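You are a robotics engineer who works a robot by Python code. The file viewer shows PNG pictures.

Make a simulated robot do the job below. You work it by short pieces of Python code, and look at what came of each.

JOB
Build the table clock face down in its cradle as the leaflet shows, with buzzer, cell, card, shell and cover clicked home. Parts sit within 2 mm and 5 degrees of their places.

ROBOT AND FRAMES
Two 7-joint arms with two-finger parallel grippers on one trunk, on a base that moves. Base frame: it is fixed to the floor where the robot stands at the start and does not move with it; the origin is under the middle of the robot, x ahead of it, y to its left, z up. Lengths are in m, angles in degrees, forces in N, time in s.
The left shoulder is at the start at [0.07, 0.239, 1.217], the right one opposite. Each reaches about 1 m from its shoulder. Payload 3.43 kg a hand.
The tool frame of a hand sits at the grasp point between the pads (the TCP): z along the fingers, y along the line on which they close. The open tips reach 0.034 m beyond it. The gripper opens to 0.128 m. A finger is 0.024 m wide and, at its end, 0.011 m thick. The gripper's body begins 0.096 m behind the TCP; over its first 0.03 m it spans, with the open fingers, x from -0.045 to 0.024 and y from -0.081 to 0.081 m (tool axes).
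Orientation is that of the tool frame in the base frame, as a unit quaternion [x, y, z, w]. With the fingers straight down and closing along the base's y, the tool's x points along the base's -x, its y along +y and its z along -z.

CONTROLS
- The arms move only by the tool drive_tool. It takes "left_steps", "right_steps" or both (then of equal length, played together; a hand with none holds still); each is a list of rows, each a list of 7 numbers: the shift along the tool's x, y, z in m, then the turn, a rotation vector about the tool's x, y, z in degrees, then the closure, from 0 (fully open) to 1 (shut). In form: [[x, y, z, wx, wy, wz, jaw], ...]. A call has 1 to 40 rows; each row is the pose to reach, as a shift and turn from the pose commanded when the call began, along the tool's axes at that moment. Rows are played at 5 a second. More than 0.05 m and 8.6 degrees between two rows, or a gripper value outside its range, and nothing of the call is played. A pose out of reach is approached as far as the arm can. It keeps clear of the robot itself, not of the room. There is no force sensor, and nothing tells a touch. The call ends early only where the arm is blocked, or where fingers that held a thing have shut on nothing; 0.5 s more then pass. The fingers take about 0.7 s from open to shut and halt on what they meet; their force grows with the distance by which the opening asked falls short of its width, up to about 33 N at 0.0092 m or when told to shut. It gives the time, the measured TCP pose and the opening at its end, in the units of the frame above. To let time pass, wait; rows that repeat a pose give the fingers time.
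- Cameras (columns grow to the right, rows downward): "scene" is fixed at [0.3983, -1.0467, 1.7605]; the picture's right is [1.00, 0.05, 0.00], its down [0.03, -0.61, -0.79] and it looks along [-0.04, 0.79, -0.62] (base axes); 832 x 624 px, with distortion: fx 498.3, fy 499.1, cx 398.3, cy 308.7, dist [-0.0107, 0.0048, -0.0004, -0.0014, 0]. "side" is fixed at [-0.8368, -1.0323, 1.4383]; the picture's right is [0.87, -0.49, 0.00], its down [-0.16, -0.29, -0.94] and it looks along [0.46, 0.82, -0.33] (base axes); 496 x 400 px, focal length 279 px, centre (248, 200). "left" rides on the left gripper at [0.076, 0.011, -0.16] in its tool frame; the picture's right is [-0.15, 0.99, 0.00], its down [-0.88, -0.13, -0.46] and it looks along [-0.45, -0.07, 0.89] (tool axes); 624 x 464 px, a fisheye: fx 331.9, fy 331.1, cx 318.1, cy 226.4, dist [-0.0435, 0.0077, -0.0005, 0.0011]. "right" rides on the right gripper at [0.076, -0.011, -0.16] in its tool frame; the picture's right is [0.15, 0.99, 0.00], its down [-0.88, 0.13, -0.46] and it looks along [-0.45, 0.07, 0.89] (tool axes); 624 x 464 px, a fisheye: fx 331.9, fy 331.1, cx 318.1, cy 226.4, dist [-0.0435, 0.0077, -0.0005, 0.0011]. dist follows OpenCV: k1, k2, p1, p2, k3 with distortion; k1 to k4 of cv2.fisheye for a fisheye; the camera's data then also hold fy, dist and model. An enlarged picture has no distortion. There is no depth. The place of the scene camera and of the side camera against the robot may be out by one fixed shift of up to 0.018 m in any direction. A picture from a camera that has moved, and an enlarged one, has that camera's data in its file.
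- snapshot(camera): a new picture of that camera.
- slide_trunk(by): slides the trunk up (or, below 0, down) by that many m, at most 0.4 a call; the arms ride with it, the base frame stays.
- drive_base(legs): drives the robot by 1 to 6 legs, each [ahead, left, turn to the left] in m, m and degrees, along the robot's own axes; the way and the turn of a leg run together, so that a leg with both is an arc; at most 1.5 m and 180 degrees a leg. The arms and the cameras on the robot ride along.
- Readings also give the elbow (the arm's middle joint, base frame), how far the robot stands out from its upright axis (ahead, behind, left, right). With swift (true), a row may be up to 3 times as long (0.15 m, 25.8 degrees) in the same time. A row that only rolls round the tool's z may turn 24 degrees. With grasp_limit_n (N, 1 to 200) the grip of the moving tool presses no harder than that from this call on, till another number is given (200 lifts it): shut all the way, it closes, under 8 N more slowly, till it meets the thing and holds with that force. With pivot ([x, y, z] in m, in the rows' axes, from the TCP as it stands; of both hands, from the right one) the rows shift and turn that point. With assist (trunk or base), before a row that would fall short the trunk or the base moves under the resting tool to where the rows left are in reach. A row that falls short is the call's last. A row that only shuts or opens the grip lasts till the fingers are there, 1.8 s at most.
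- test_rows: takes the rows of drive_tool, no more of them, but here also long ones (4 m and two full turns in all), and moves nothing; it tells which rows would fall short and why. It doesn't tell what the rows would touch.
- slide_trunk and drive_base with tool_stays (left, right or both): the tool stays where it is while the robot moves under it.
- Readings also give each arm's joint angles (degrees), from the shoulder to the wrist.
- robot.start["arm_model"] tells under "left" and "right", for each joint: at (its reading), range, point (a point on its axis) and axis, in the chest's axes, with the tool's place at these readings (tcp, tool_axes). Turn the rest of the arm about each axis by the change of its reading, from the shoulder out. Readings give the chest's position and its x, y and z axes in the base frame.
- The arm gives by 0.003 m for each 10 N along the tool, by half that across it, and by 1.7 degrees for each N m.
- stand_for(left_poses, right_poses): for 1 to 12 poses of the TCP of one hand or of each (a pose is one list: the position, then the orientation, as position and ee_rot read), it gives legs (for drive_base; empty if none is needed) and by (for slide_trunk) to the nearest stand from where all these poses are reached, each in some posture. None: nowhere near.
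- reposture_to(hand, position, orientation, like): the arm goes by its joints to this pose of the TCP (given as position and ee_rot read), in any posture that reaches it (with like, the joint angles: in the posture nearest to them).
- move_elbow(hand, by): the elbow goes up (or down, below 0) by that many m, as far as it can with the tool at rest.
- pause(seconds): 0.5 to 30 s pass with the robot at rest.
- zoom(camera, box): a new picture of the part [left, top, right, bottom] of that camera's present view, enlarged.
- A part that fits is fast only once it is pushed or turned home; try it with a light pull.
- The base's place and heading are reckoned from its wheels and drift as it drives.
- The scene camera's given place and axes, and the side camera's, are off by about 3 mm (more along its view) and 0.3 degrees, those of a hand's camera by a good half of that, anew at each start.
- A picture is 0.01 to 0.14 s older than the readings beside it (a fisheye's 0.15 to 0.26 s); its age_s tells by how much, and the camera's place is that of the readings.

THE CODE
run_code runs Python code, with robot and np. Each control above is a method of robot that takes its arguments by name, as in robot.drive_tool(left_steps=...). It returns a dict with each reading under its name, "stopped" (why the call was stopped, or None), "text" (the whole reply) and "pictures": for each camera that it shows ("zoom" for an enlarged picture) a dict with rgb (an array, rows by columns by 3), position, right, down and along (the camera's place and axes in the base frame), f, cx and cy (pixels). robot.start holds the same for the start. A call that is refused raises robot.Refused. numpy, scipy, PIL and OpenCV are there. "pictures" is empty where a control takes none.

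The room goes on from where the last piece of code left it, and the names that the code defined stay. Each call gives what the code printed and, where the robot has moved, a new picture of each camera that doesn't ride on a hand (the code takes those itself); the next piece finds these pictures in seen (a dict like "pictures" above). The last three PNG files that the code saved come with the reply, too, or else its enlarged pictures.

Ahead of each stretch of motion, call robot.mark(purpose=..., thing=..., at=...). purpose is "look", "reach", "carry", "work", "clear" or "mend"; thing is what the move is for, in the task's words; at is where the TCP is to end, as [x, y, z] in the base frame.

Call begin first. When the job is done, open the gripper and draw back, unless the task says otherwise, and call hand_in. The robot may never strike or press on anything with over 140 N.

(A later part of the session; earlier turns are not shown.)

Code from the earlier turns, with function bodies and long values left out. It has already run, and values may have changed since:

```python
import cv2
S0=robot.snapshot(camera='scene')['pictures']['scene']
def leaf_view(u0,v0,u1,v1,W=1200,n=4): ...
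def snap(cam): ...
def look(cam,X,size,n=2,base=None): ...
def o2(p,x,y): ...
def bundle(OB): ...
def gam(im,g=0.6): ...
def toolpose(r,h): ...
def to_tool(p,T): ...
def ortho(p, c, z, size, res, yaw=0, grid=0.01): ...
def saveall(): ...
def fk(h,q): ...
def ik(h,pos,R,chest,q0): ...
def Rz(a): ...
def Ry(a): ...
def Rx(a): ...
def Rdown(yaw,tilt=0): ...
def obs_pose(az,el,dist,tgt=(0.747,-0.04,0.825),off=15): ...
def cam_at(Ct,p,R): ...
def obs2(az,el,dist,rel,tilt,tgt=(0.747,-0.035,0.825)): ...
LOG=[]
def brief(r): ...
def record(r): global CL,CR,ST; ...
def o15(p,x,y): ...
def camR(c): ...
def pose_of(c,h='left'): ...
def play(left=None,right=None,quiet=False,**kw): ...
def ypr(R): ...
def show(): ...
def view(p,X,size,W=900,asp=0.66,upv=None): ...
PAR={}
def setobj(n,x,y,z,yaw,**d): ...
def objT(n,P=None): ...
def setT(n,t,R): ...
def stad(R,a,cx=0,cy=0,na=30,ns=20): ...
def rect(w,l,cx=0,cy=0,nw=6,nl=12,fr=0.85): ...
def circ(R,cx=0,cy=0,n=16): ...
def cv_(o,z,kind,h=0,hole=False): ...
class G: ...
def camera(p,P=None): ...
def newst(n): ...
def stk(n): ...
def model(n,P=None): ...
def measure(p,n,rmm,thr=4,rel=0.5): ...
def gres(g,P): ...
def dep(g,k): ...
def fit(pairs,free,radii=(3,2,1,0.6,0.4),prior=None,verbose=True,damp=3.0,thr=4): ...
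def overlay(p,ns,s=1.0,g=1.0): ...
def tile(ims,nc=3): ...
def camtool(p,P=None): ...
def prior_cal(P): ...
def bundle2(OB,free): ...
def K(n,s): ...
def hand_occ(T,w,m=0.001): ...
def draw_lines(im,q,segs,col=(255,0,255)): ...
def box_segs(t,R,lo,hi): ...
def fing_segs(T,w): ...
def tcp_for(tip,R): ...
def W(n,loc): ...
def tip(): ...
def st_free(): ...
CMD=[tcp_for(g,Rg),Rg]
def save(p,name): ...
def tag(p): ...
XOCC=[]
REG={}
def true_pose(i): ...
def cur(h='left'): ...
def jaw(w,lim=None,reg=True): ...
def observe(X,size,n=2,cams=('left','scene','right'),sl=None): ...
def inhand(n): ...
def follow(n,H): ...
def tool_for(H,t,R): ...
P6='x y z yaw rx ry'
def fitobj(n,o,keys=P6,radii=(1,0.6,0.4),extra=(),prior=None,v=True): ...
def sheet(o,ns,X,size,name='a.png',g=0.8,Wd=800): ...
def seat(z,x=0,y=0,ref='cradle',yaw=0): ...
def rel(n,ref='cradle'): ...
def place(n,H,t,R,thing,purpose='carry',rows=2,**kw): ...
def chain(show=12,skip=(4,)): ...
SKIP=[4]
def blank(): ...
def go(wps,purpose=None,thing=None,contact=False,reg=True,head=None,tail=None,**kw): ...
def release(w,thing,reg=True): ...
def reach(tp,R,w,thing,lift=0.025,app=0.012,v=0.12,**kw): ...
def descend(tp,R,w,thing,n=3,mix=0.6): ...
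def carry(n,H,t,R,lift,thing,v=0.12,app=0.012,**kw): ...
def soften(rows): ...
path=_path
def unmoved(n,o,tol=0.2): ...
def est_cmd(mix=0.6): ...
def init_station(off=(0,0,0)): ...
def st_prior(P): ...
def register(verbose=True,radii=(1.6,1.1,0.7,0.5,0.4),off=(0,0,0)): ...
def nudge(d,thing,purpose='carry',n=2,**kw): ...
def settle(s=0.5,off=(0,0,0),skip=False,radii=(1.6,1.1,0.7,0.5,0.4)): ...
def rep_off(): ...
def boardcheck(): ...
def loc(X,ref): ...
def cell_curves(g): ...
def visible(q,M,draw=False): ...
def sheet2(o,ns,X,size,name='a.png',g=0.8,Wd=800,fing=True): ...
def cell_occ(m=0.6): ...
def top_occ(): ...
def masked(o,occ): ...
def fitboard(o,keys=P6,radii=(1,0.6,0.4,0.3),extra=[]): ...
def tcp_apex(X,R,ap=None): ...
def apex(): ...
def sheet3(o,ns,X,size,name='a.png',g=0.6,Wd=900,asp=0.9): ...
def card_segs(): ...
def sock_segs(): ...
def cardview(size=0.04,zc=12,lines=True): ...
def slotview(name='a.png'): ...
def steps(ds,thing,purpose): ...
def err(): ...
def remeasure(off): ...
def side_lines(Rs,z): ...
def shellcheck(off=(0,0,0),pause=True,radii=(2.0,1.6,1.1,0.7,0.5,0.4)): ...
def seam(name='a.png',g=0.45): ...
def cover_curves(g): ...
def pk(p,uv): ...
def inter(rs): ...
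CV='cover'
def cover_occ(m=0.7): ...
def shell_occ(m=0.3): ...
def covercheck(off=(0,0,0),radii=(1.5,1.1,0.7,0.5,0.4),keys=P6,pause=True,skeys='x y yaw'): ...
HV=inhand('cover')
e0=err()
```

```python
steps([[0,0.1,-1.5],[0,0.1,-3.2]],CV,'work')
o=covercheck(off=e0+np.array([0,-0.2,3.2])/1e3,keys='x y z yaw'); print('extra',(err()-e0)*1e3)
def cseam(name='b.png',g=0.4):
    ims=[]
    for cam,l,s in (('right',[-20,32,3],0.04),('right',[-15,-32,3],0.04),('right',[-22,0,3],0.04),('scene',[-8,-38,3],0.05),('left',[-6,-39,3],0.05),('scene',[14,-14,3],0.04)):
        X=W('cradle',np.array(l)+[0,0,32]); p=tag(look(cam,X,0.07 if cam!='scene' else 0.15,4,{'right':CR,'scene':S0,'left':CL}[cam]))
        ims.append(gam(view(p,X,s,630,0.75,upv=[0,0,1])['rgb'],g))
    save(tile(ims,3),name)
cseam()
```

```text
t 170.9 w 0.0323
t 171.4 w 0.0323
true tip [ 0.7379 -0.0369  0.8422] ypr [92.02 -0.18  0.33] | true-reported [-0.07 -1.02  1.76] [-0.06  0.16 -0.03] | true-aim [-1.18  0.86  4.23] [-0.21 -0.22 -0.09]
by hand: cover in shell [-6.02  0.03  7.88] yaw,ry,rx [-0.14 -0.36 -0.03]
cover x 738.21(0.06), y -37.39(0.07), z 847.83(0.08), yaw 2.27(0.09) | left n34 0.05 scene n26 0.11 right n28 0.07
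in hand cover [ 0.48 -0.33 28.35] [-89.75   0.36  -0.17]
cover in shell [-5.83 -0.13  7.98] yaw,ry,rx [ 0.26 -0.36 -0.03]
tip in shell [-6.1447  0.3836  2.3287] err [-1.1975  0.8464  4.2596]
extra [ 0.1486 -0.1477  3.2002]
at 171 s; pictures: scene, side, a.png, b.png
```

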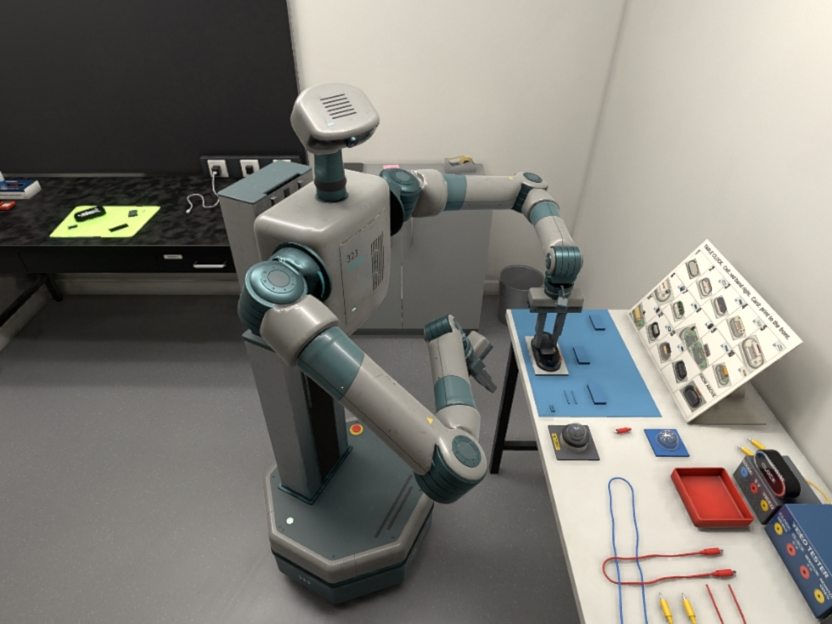

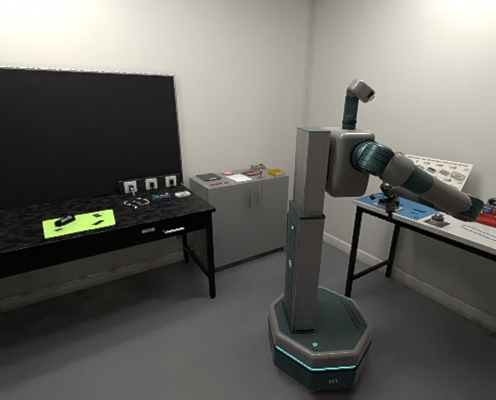

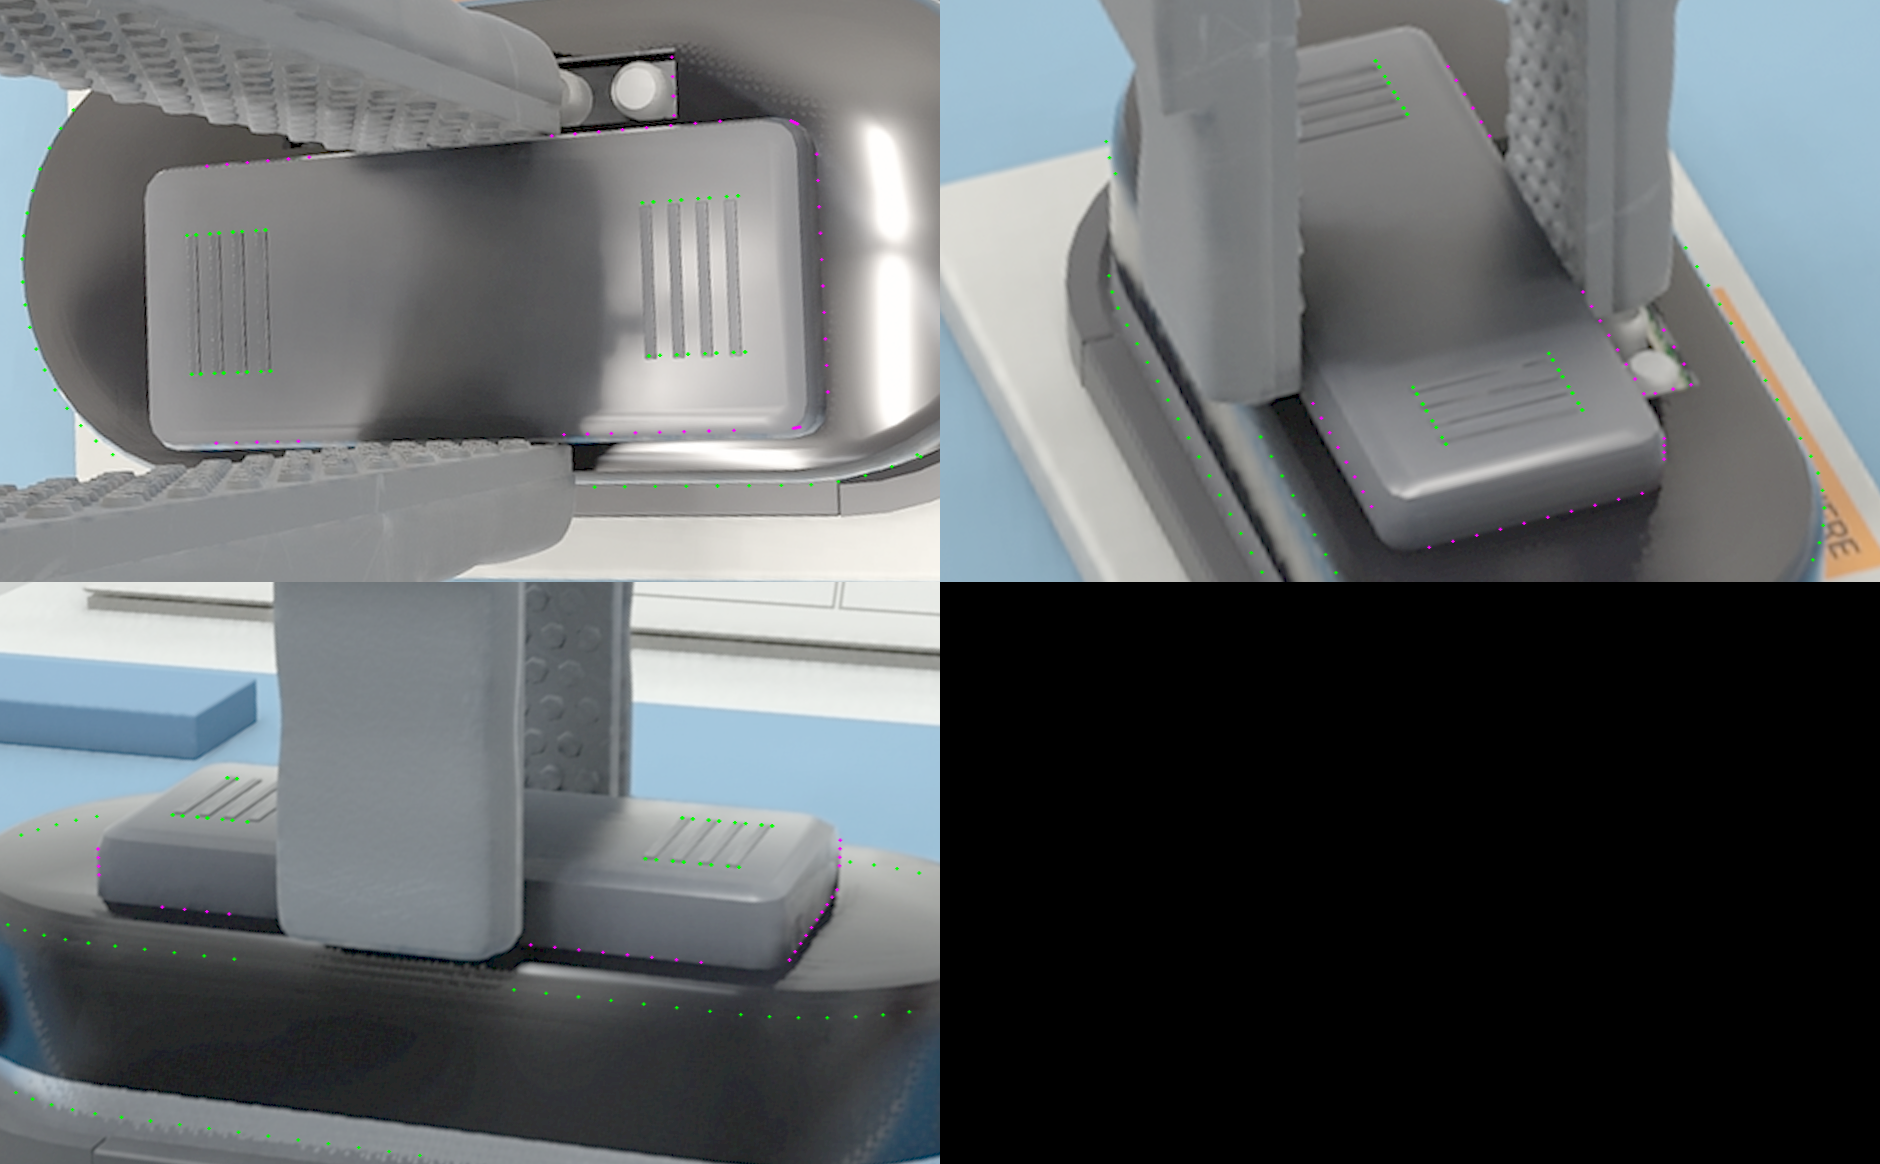

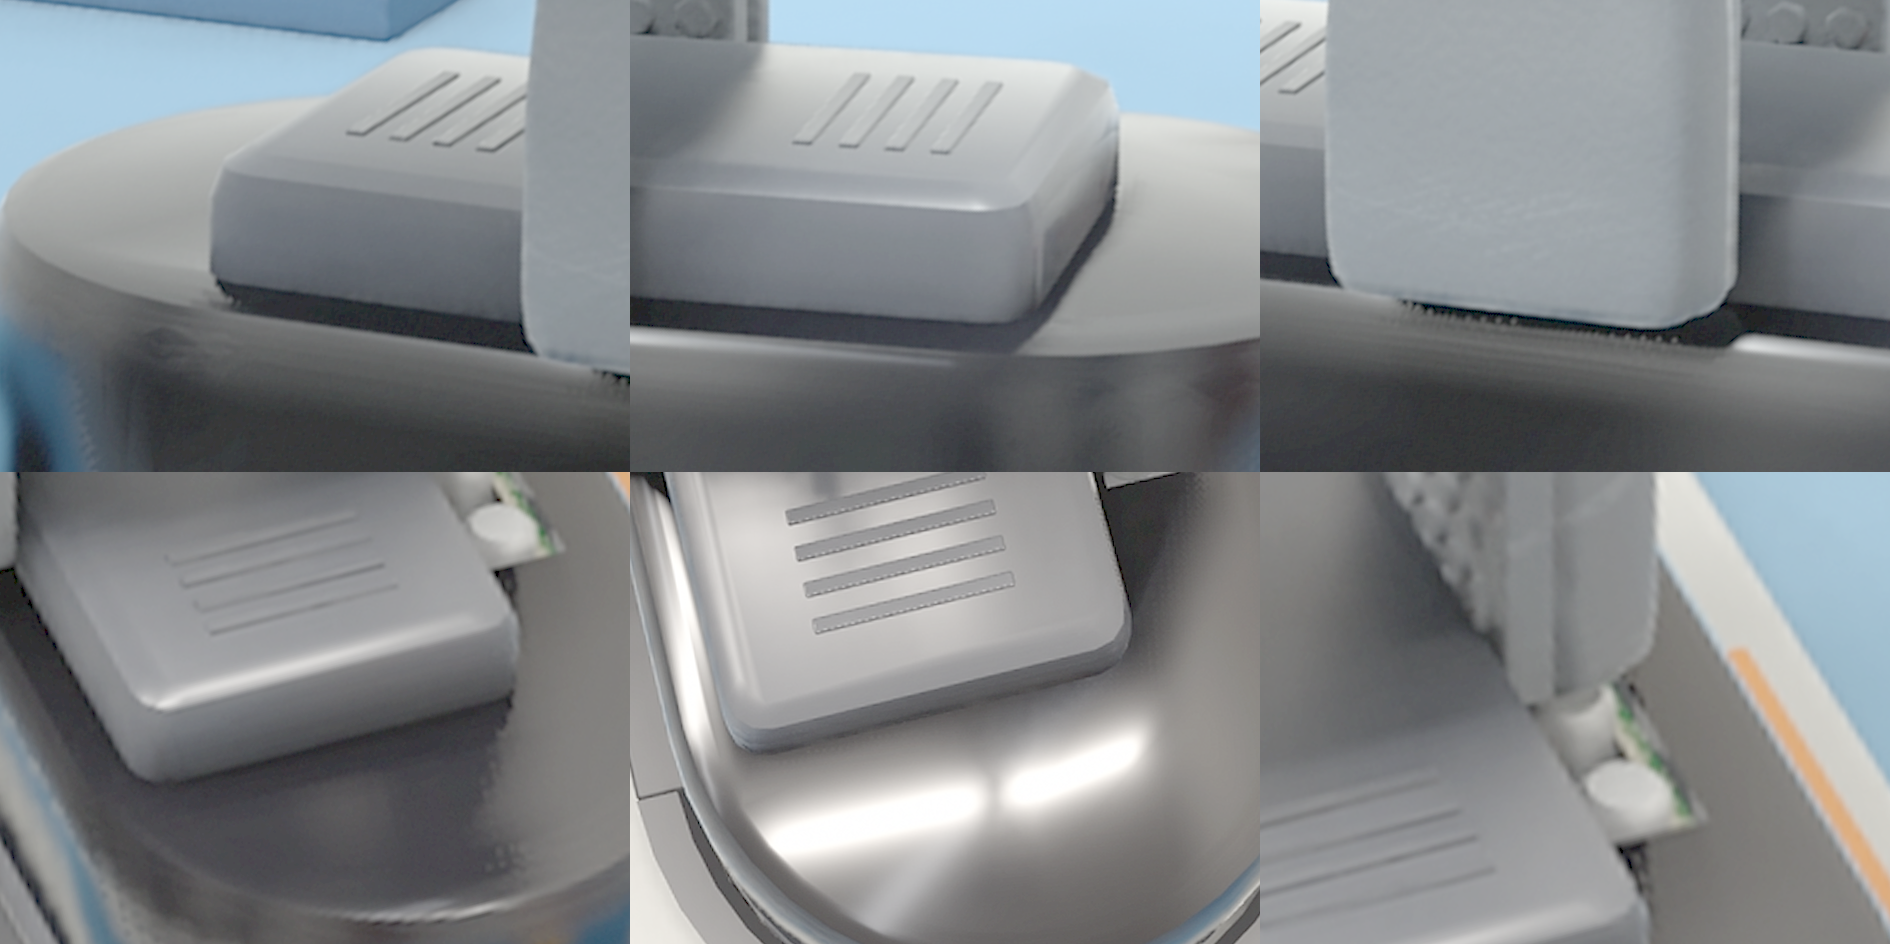

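```python
steps([[0,0,1.8],[0,0,3.7],[0,0,5.3]],CV,'work')
settle(off=e0); SKIP.append(len(LOG))
cseam('b.png'); seam('a.png')
```

```text
t 172.5 w 0.0323
t 173.0 w 0.0323
true tip [ 0.7377 -0.037   0.8438] ypr [92.06  0.04  0.47] | true-reported [-1.25 -1.26  2.29] [-0.08  0.17 -0.12] | true-aim [-1.35  0.69  0.55] [-0.07 -0.01 -0.05]
at 173 s; pictures: scene, side, b.png, a.png
```

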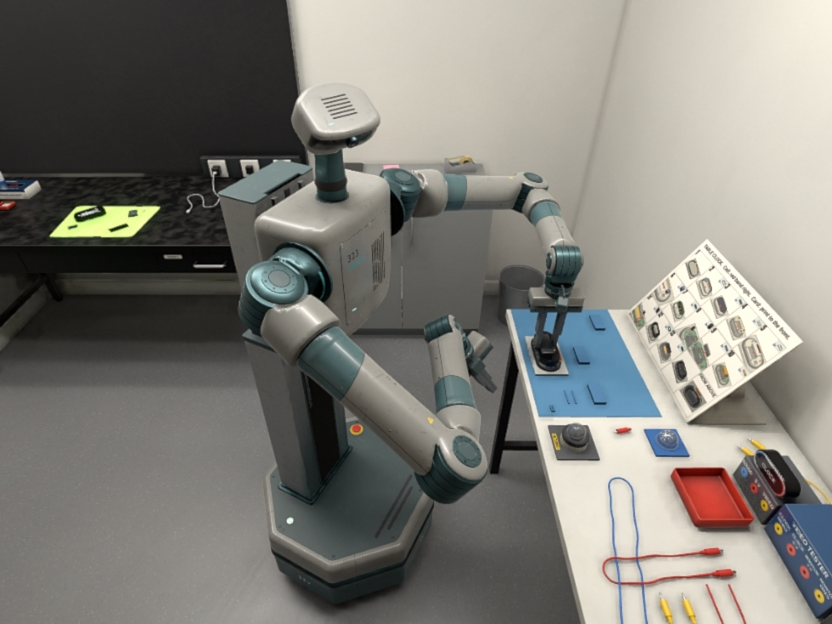

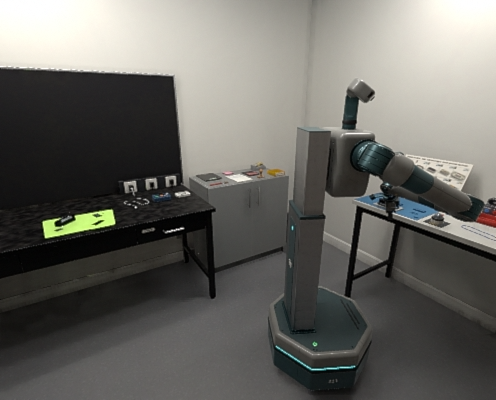

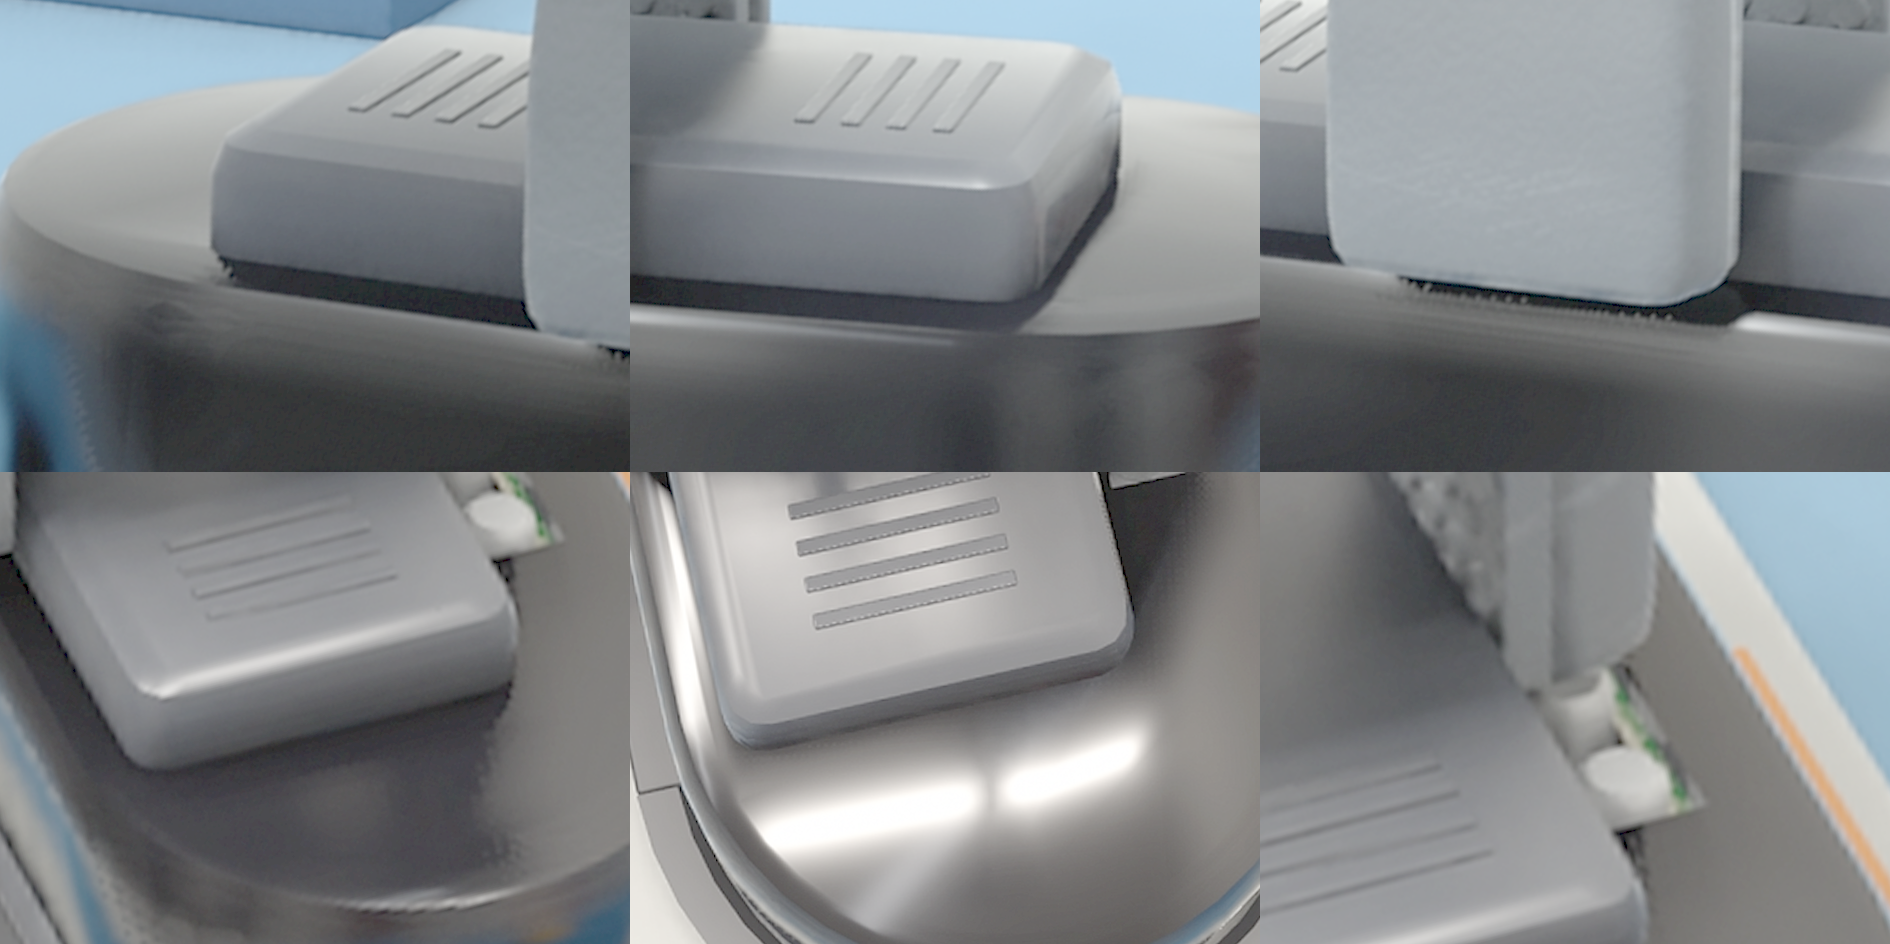

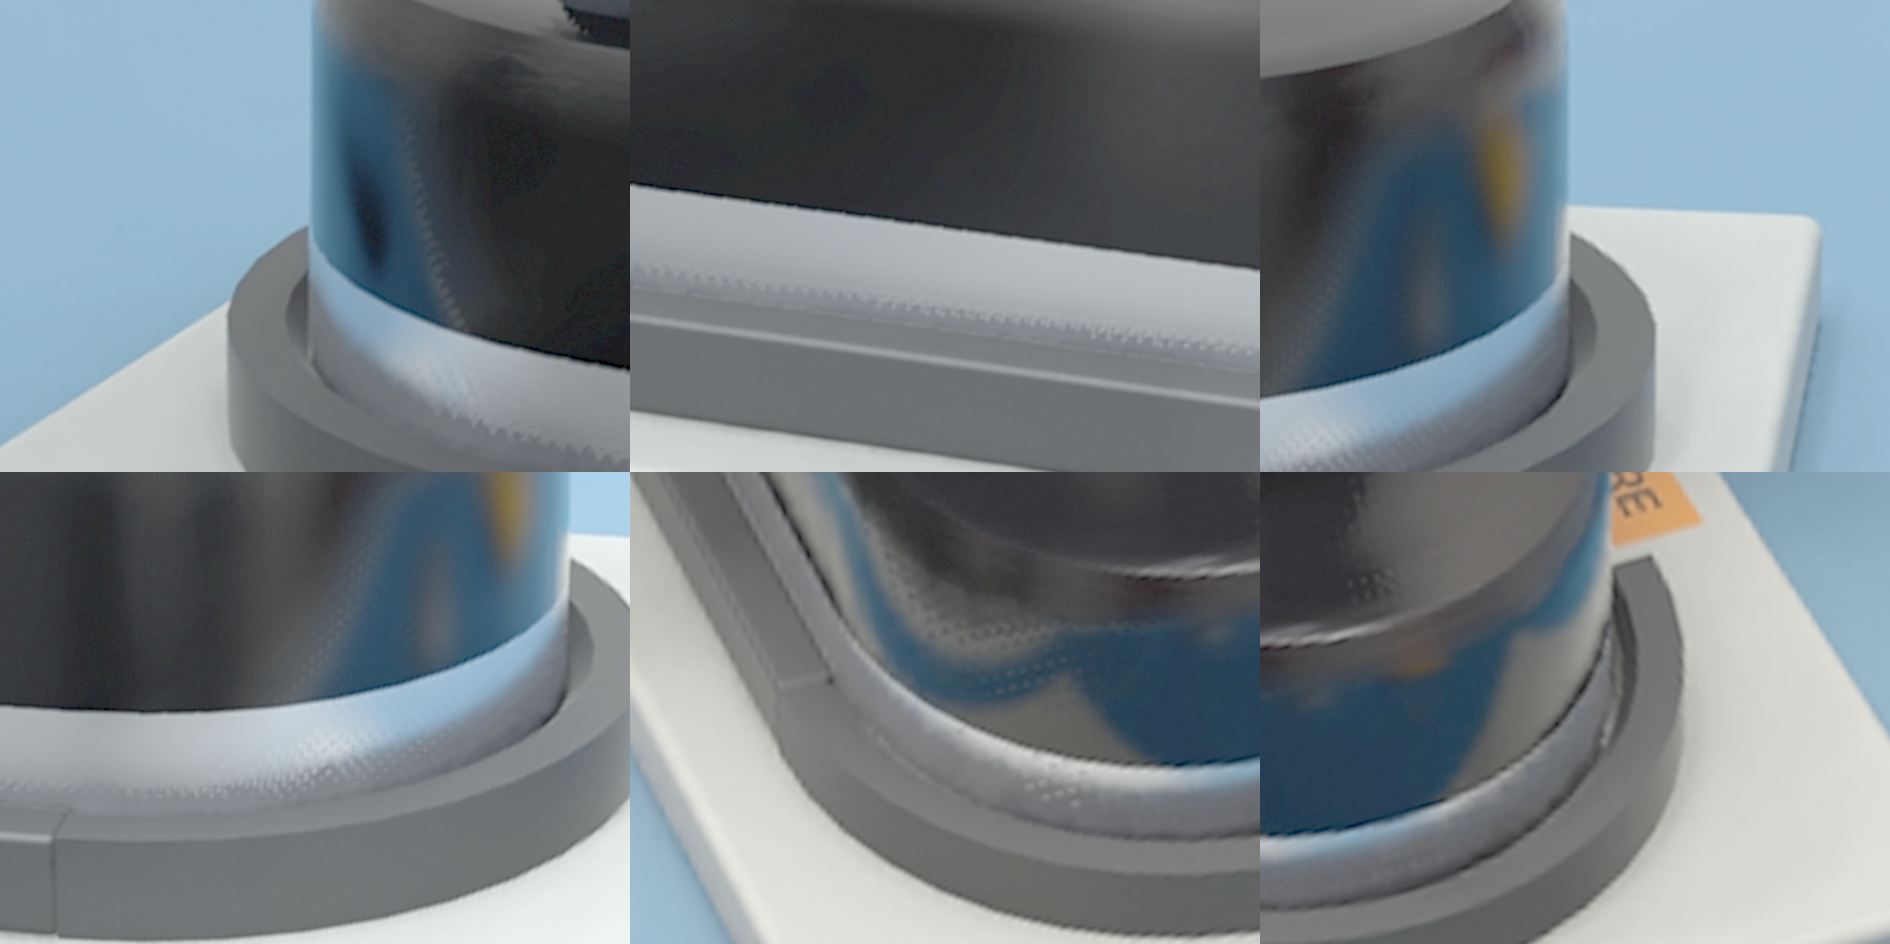

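```python
steps([[0,0,-1.1],[0,0,-2.2]],CV,'work')
release(0.044,CV,reg=False)
p0,R0_=CMD; p1=p0+np.array([0,0.0,0.11])
robot.mark(purpose='clear',thing='table clock',at=[round(float(x),4) for x in p1])
rows=path('left',[(p0+[0,0,0.012],R0_,0.046),(p1,R0_,0.09)],start=tuple(CMD),v=0.12,blend=0.005)
rr=[[0,0,0,0,0,0,float(1-0.7*(i+1)/len(rows))] for i in range(len(rows))]
r=play(rows,rr,quiet=True); CMD[:]=[p1,R0_]; print(r['time'],r['stopped'],r['left_gripper_width'],r['right_gripper_width'],r['left_position'])
PAR['shell.z']=839.85
XOCC[:]=shell_occ(); settle(off=e0,radii=(3,2,1.6,1.1,0.7,0.5,0.4)); XOCC[:]=[]
setT('cover',*seat(8,-6.3,0,ref='shell'))
o=observe(W('cradle',[0,0,20]),0.19,n=4)
fitobj('shell',masked(o,cover_occ()),'x y z yaw'); rel('shell')
fitobj('cover',o,'x y z yaw',radii=(0.8,0.5,0.3)); rel('cover'); rel('cover','shell')
ims=[]
for c,p in o.items():
    ims.append(gam(view(p,W('cradle',[0,0,20]),0.19,940,0.66,upv=[1,0,0] if c=='left' else [0,0,1])['rgb'],0.6))
ims.append(cv2.resize(leaf_view(0.58,0.69,1.0,1.0,940,2),(940,470)))
save(tile(ims,2),'a.png'); seam('b.png')
z=robot.zoom(camera='scene',box=[490,230,832,624]); a=z['pictures']['zoom']['rgb']; b=cv2.resize(robot.start['pictures']['scene']['rgb'][230:624,490:832],None,fx=1.6,fy=1.6,interpolation=cv2.INTER_CUBIC); c=cv2.resize(snap('scene')['rgb'][230:624,490:832],None,fx=1.6,fy=1.6,interpolation=cv2.INTER_CUBIC)
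save(tile([b,c],2),'c.png')
```

```text
t 173.5 w 0.0323
t 174.1 w 0.044
176.0 None 0.0897 0.09 [0.7386, -0.0349, 0.9874]
t 176.5 w 0.0897
true tip [ 0.7384 -0.0356  0.9526] ypr [92.07  0.09  0.19] | true-reported [ 0.33 -1.57  1.33] [ 0.04  0.15 -0.04] | true-aim [-0.69  2.1   1.63] [-0.35  0.04 -0.04]
right cam moved [-1.1949  0.3755 -0.5552]
shell x 743.34(0.08), y -38.28(0.19), z 840.08(0.29), yaw 2.10(0.41) | left n4 0.03 scene - right -
shell in cradle [-1.14 -0.9  32.24] yaw,ry,rx [-0.02  0.   -0.  ]
cover x 737.49(0.05), y -38.37(0.08), z 847.94(0.07), yaw 2.09(0.09) | left n50 0.27 scene n42 0.06 right n41 0.05
cover in cradle [-6.98 -0.78 40.1 ] yaw,ry,rx [-0.03  0.   -0.  ]
cover in shell [-5.85  0.12  7.86] yaw,ry,rx [-0.  0. -0.]
at 176 s; pictures: scene, side, a.png, b.png, c.png
```

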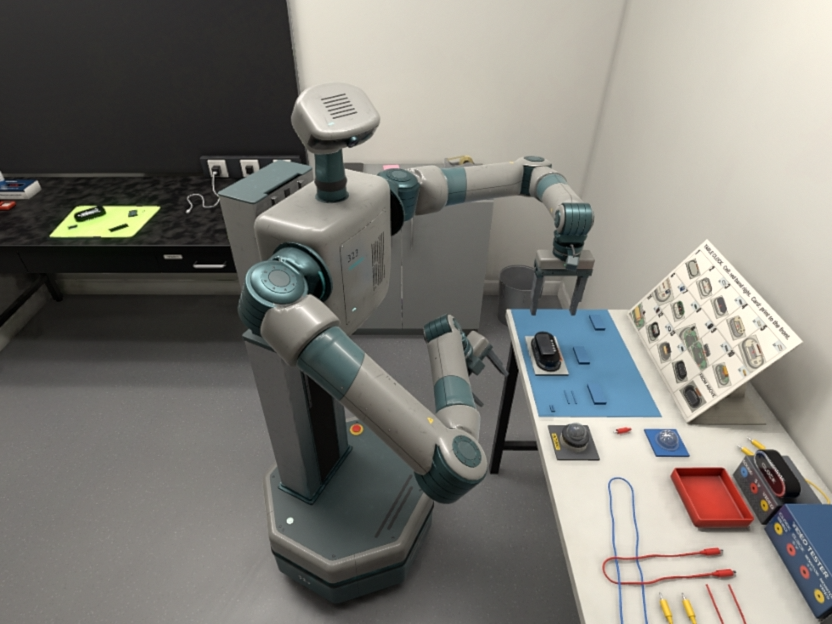

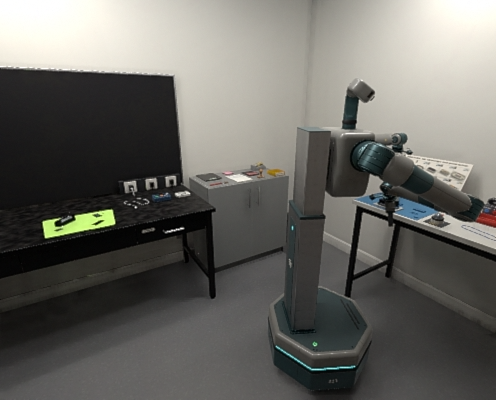

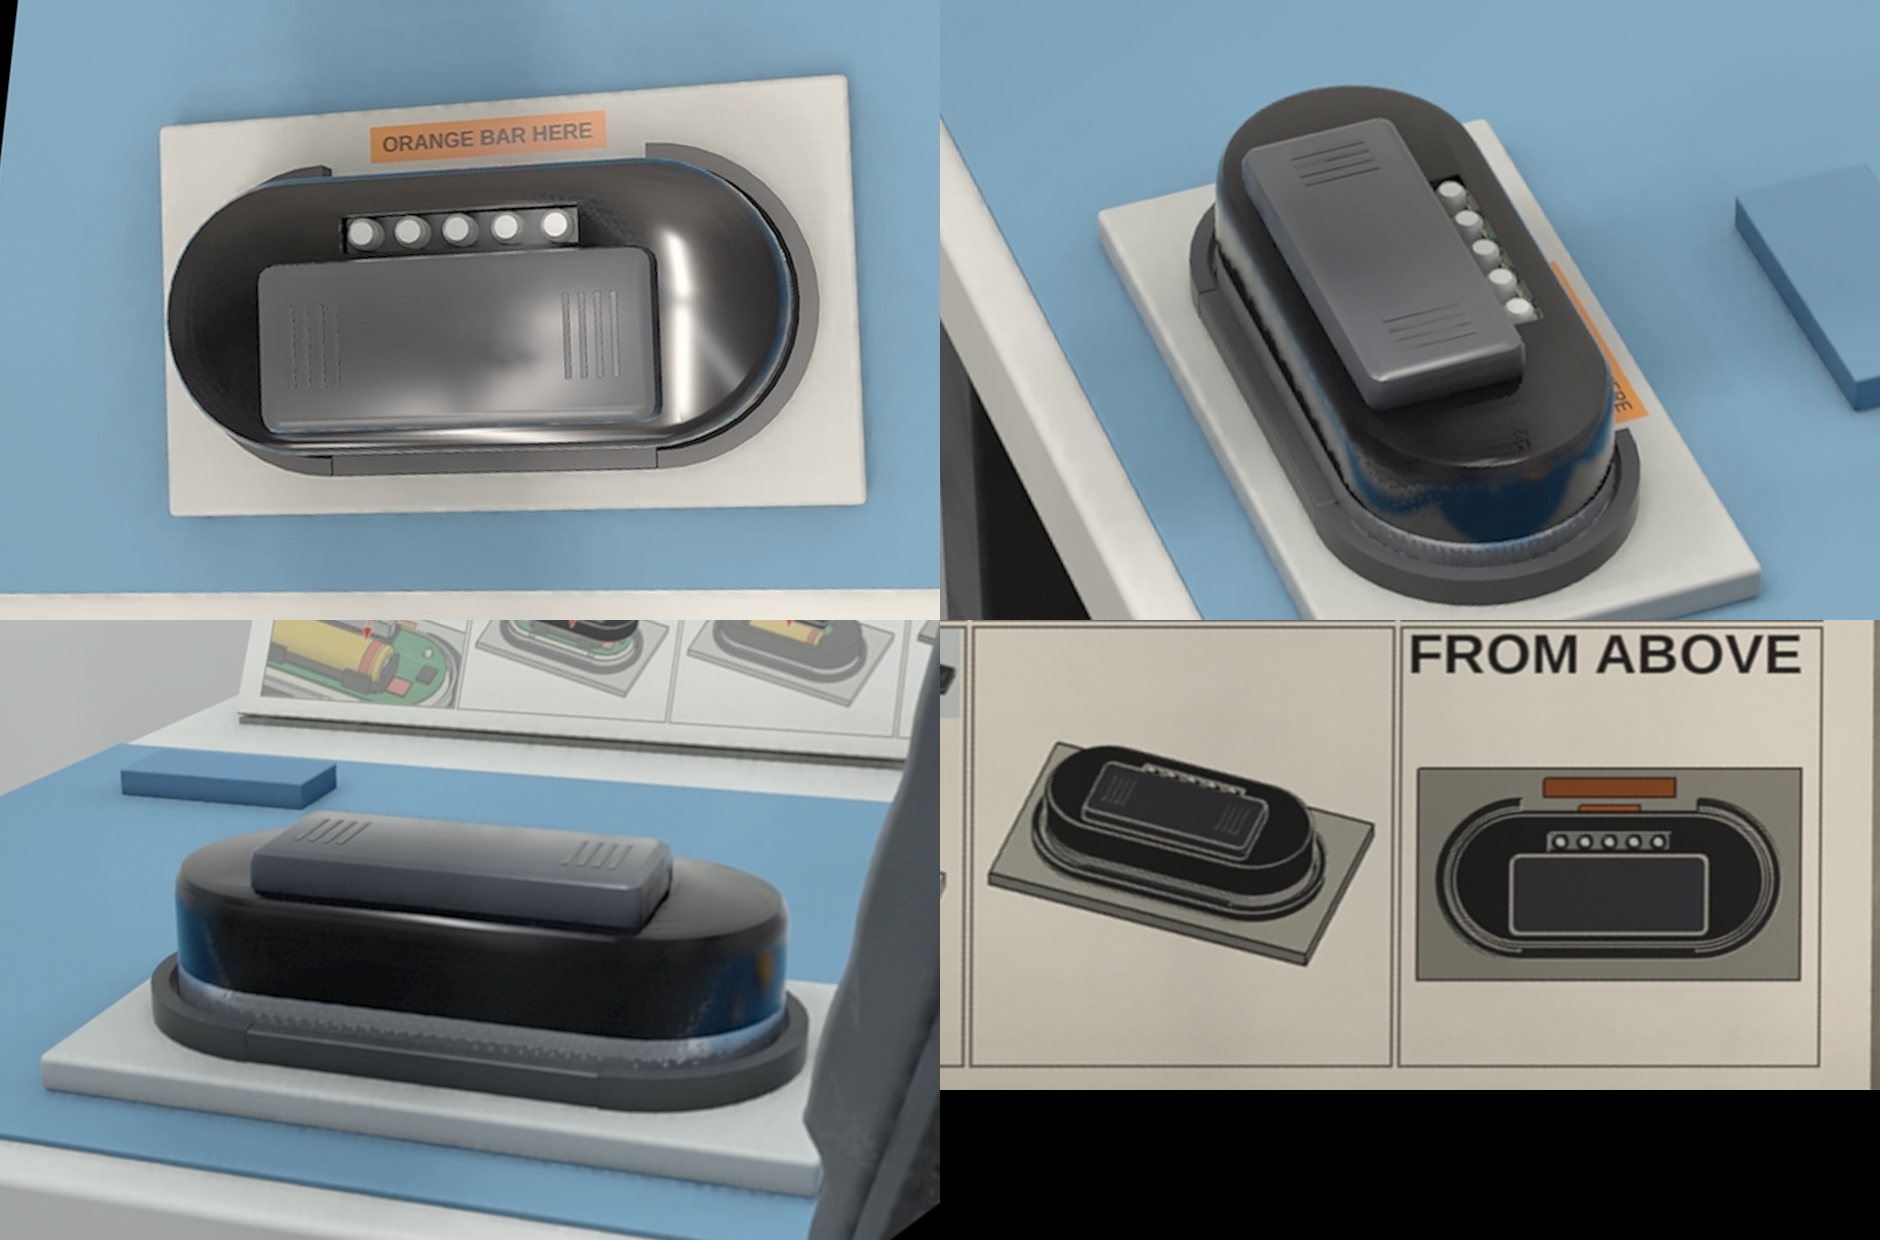

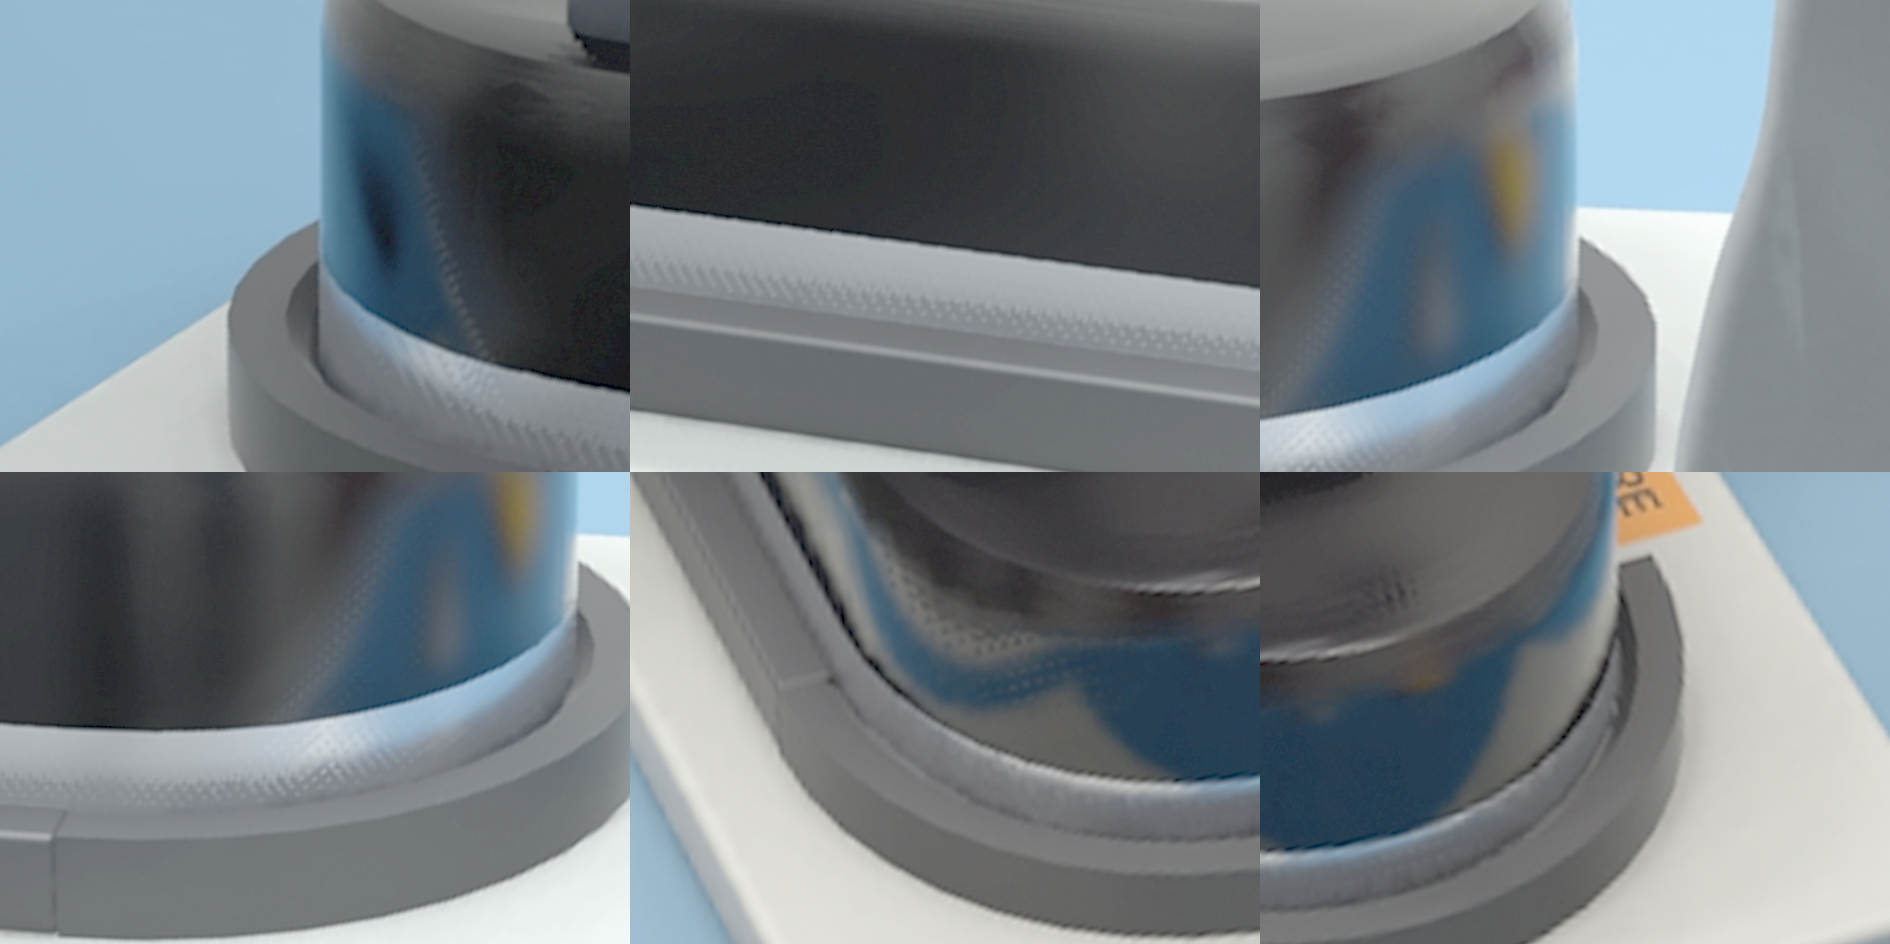

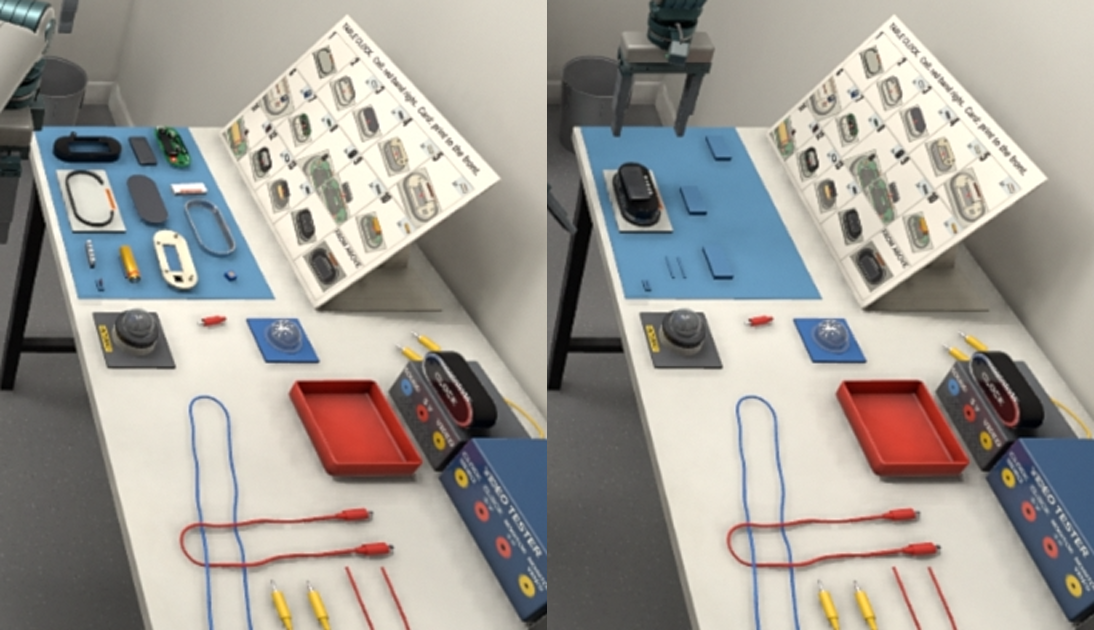

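```python
setT('shell',*seat(32.05,0.2,-0.35)); setT('cover',*seat(8,-6.4,0,ref='shell'))
fitobj('shell',masked(o,cover_occ(0.0)),'x y z yaw',radii=(0.8,0.6,0.4)); rel('shell')
fitobj('cover',o,'x y z yaw rx',radii=(0.7,0.5,0.3)); rel('cover'); rel('cover','shell')
ims=[]
for c,p in o.items():
    v=view(p,W('cover',[0,0,-6]),0.14,940,0.62,upv=[1,0,0] if c=='left' else [0,0,1]); v['occ']=p['occ']; v['rgb']=overlay(v,['cover'],1,0.5); v['occ']=p['occ']+cover_occ(0); ims.append(overlay(v,['shell']))
save(tile(ims,2),'a.png')
```

```text
shell x 744.94(0.12), y -38.02(0.19), z 840.02(0.28), yaw 1.39(0.43) | left n12 0.05 scene n4 0.08 right -
shell in cradle [ 0.48 -0.7  32.18] yaw,ry,rx [-0.73  0.   -0.  ]
cover x 738.50(0.05), y -37.95(0.10), z 847.53(0.08), yaw 2.13(0.13), rx -0.11(0.18) | left n65 0.15 scene n24 0.15 right n39 0.06
cover in cradle [-5.96 -0.39 39.69] yaw,ry,rx [ 0.01  0.   -0.11]
cover in shell [-6.44  0.23  7.51] yaw,ry,rx [ 0.74  0.   -0.11]
at 176 s; pictures: a.png
```

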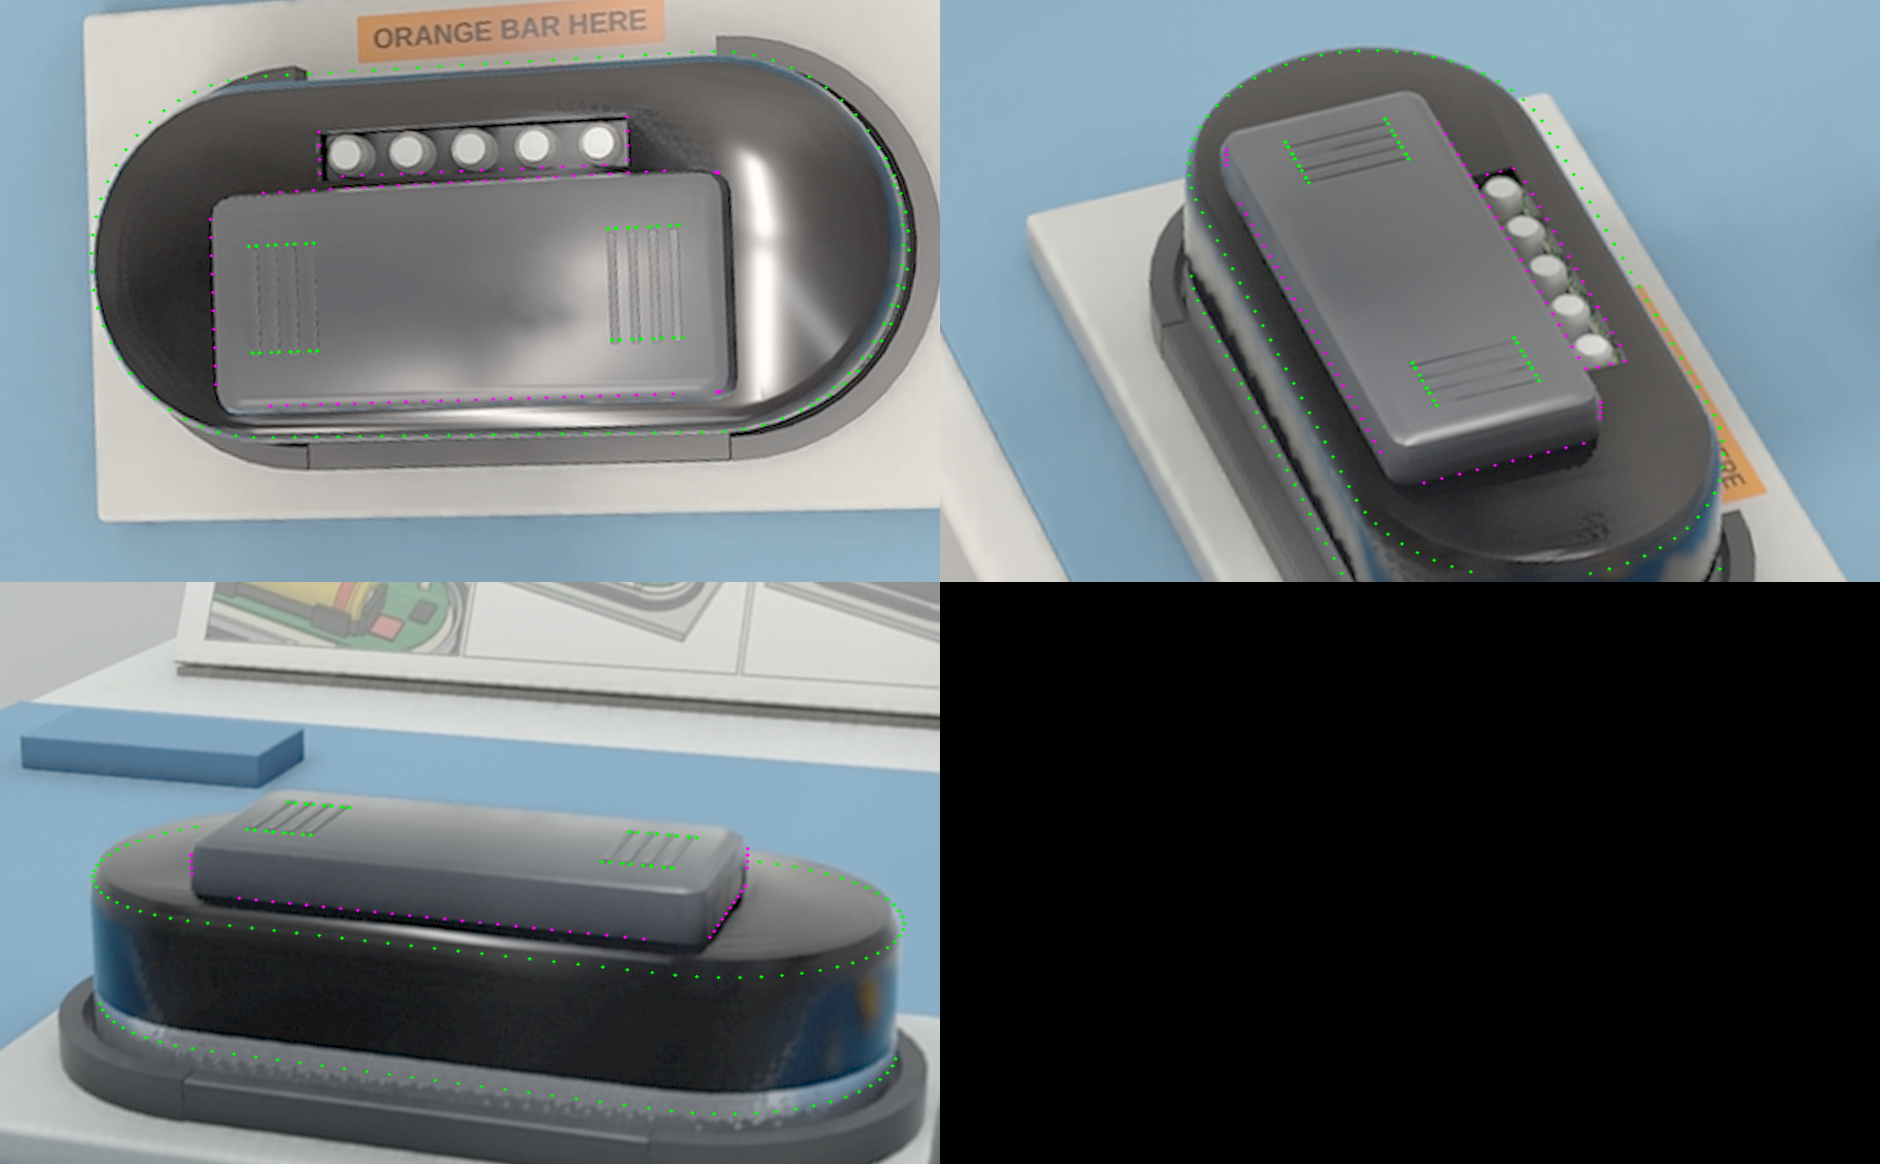

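Request:
hand_in()

```text
Handed in.
```

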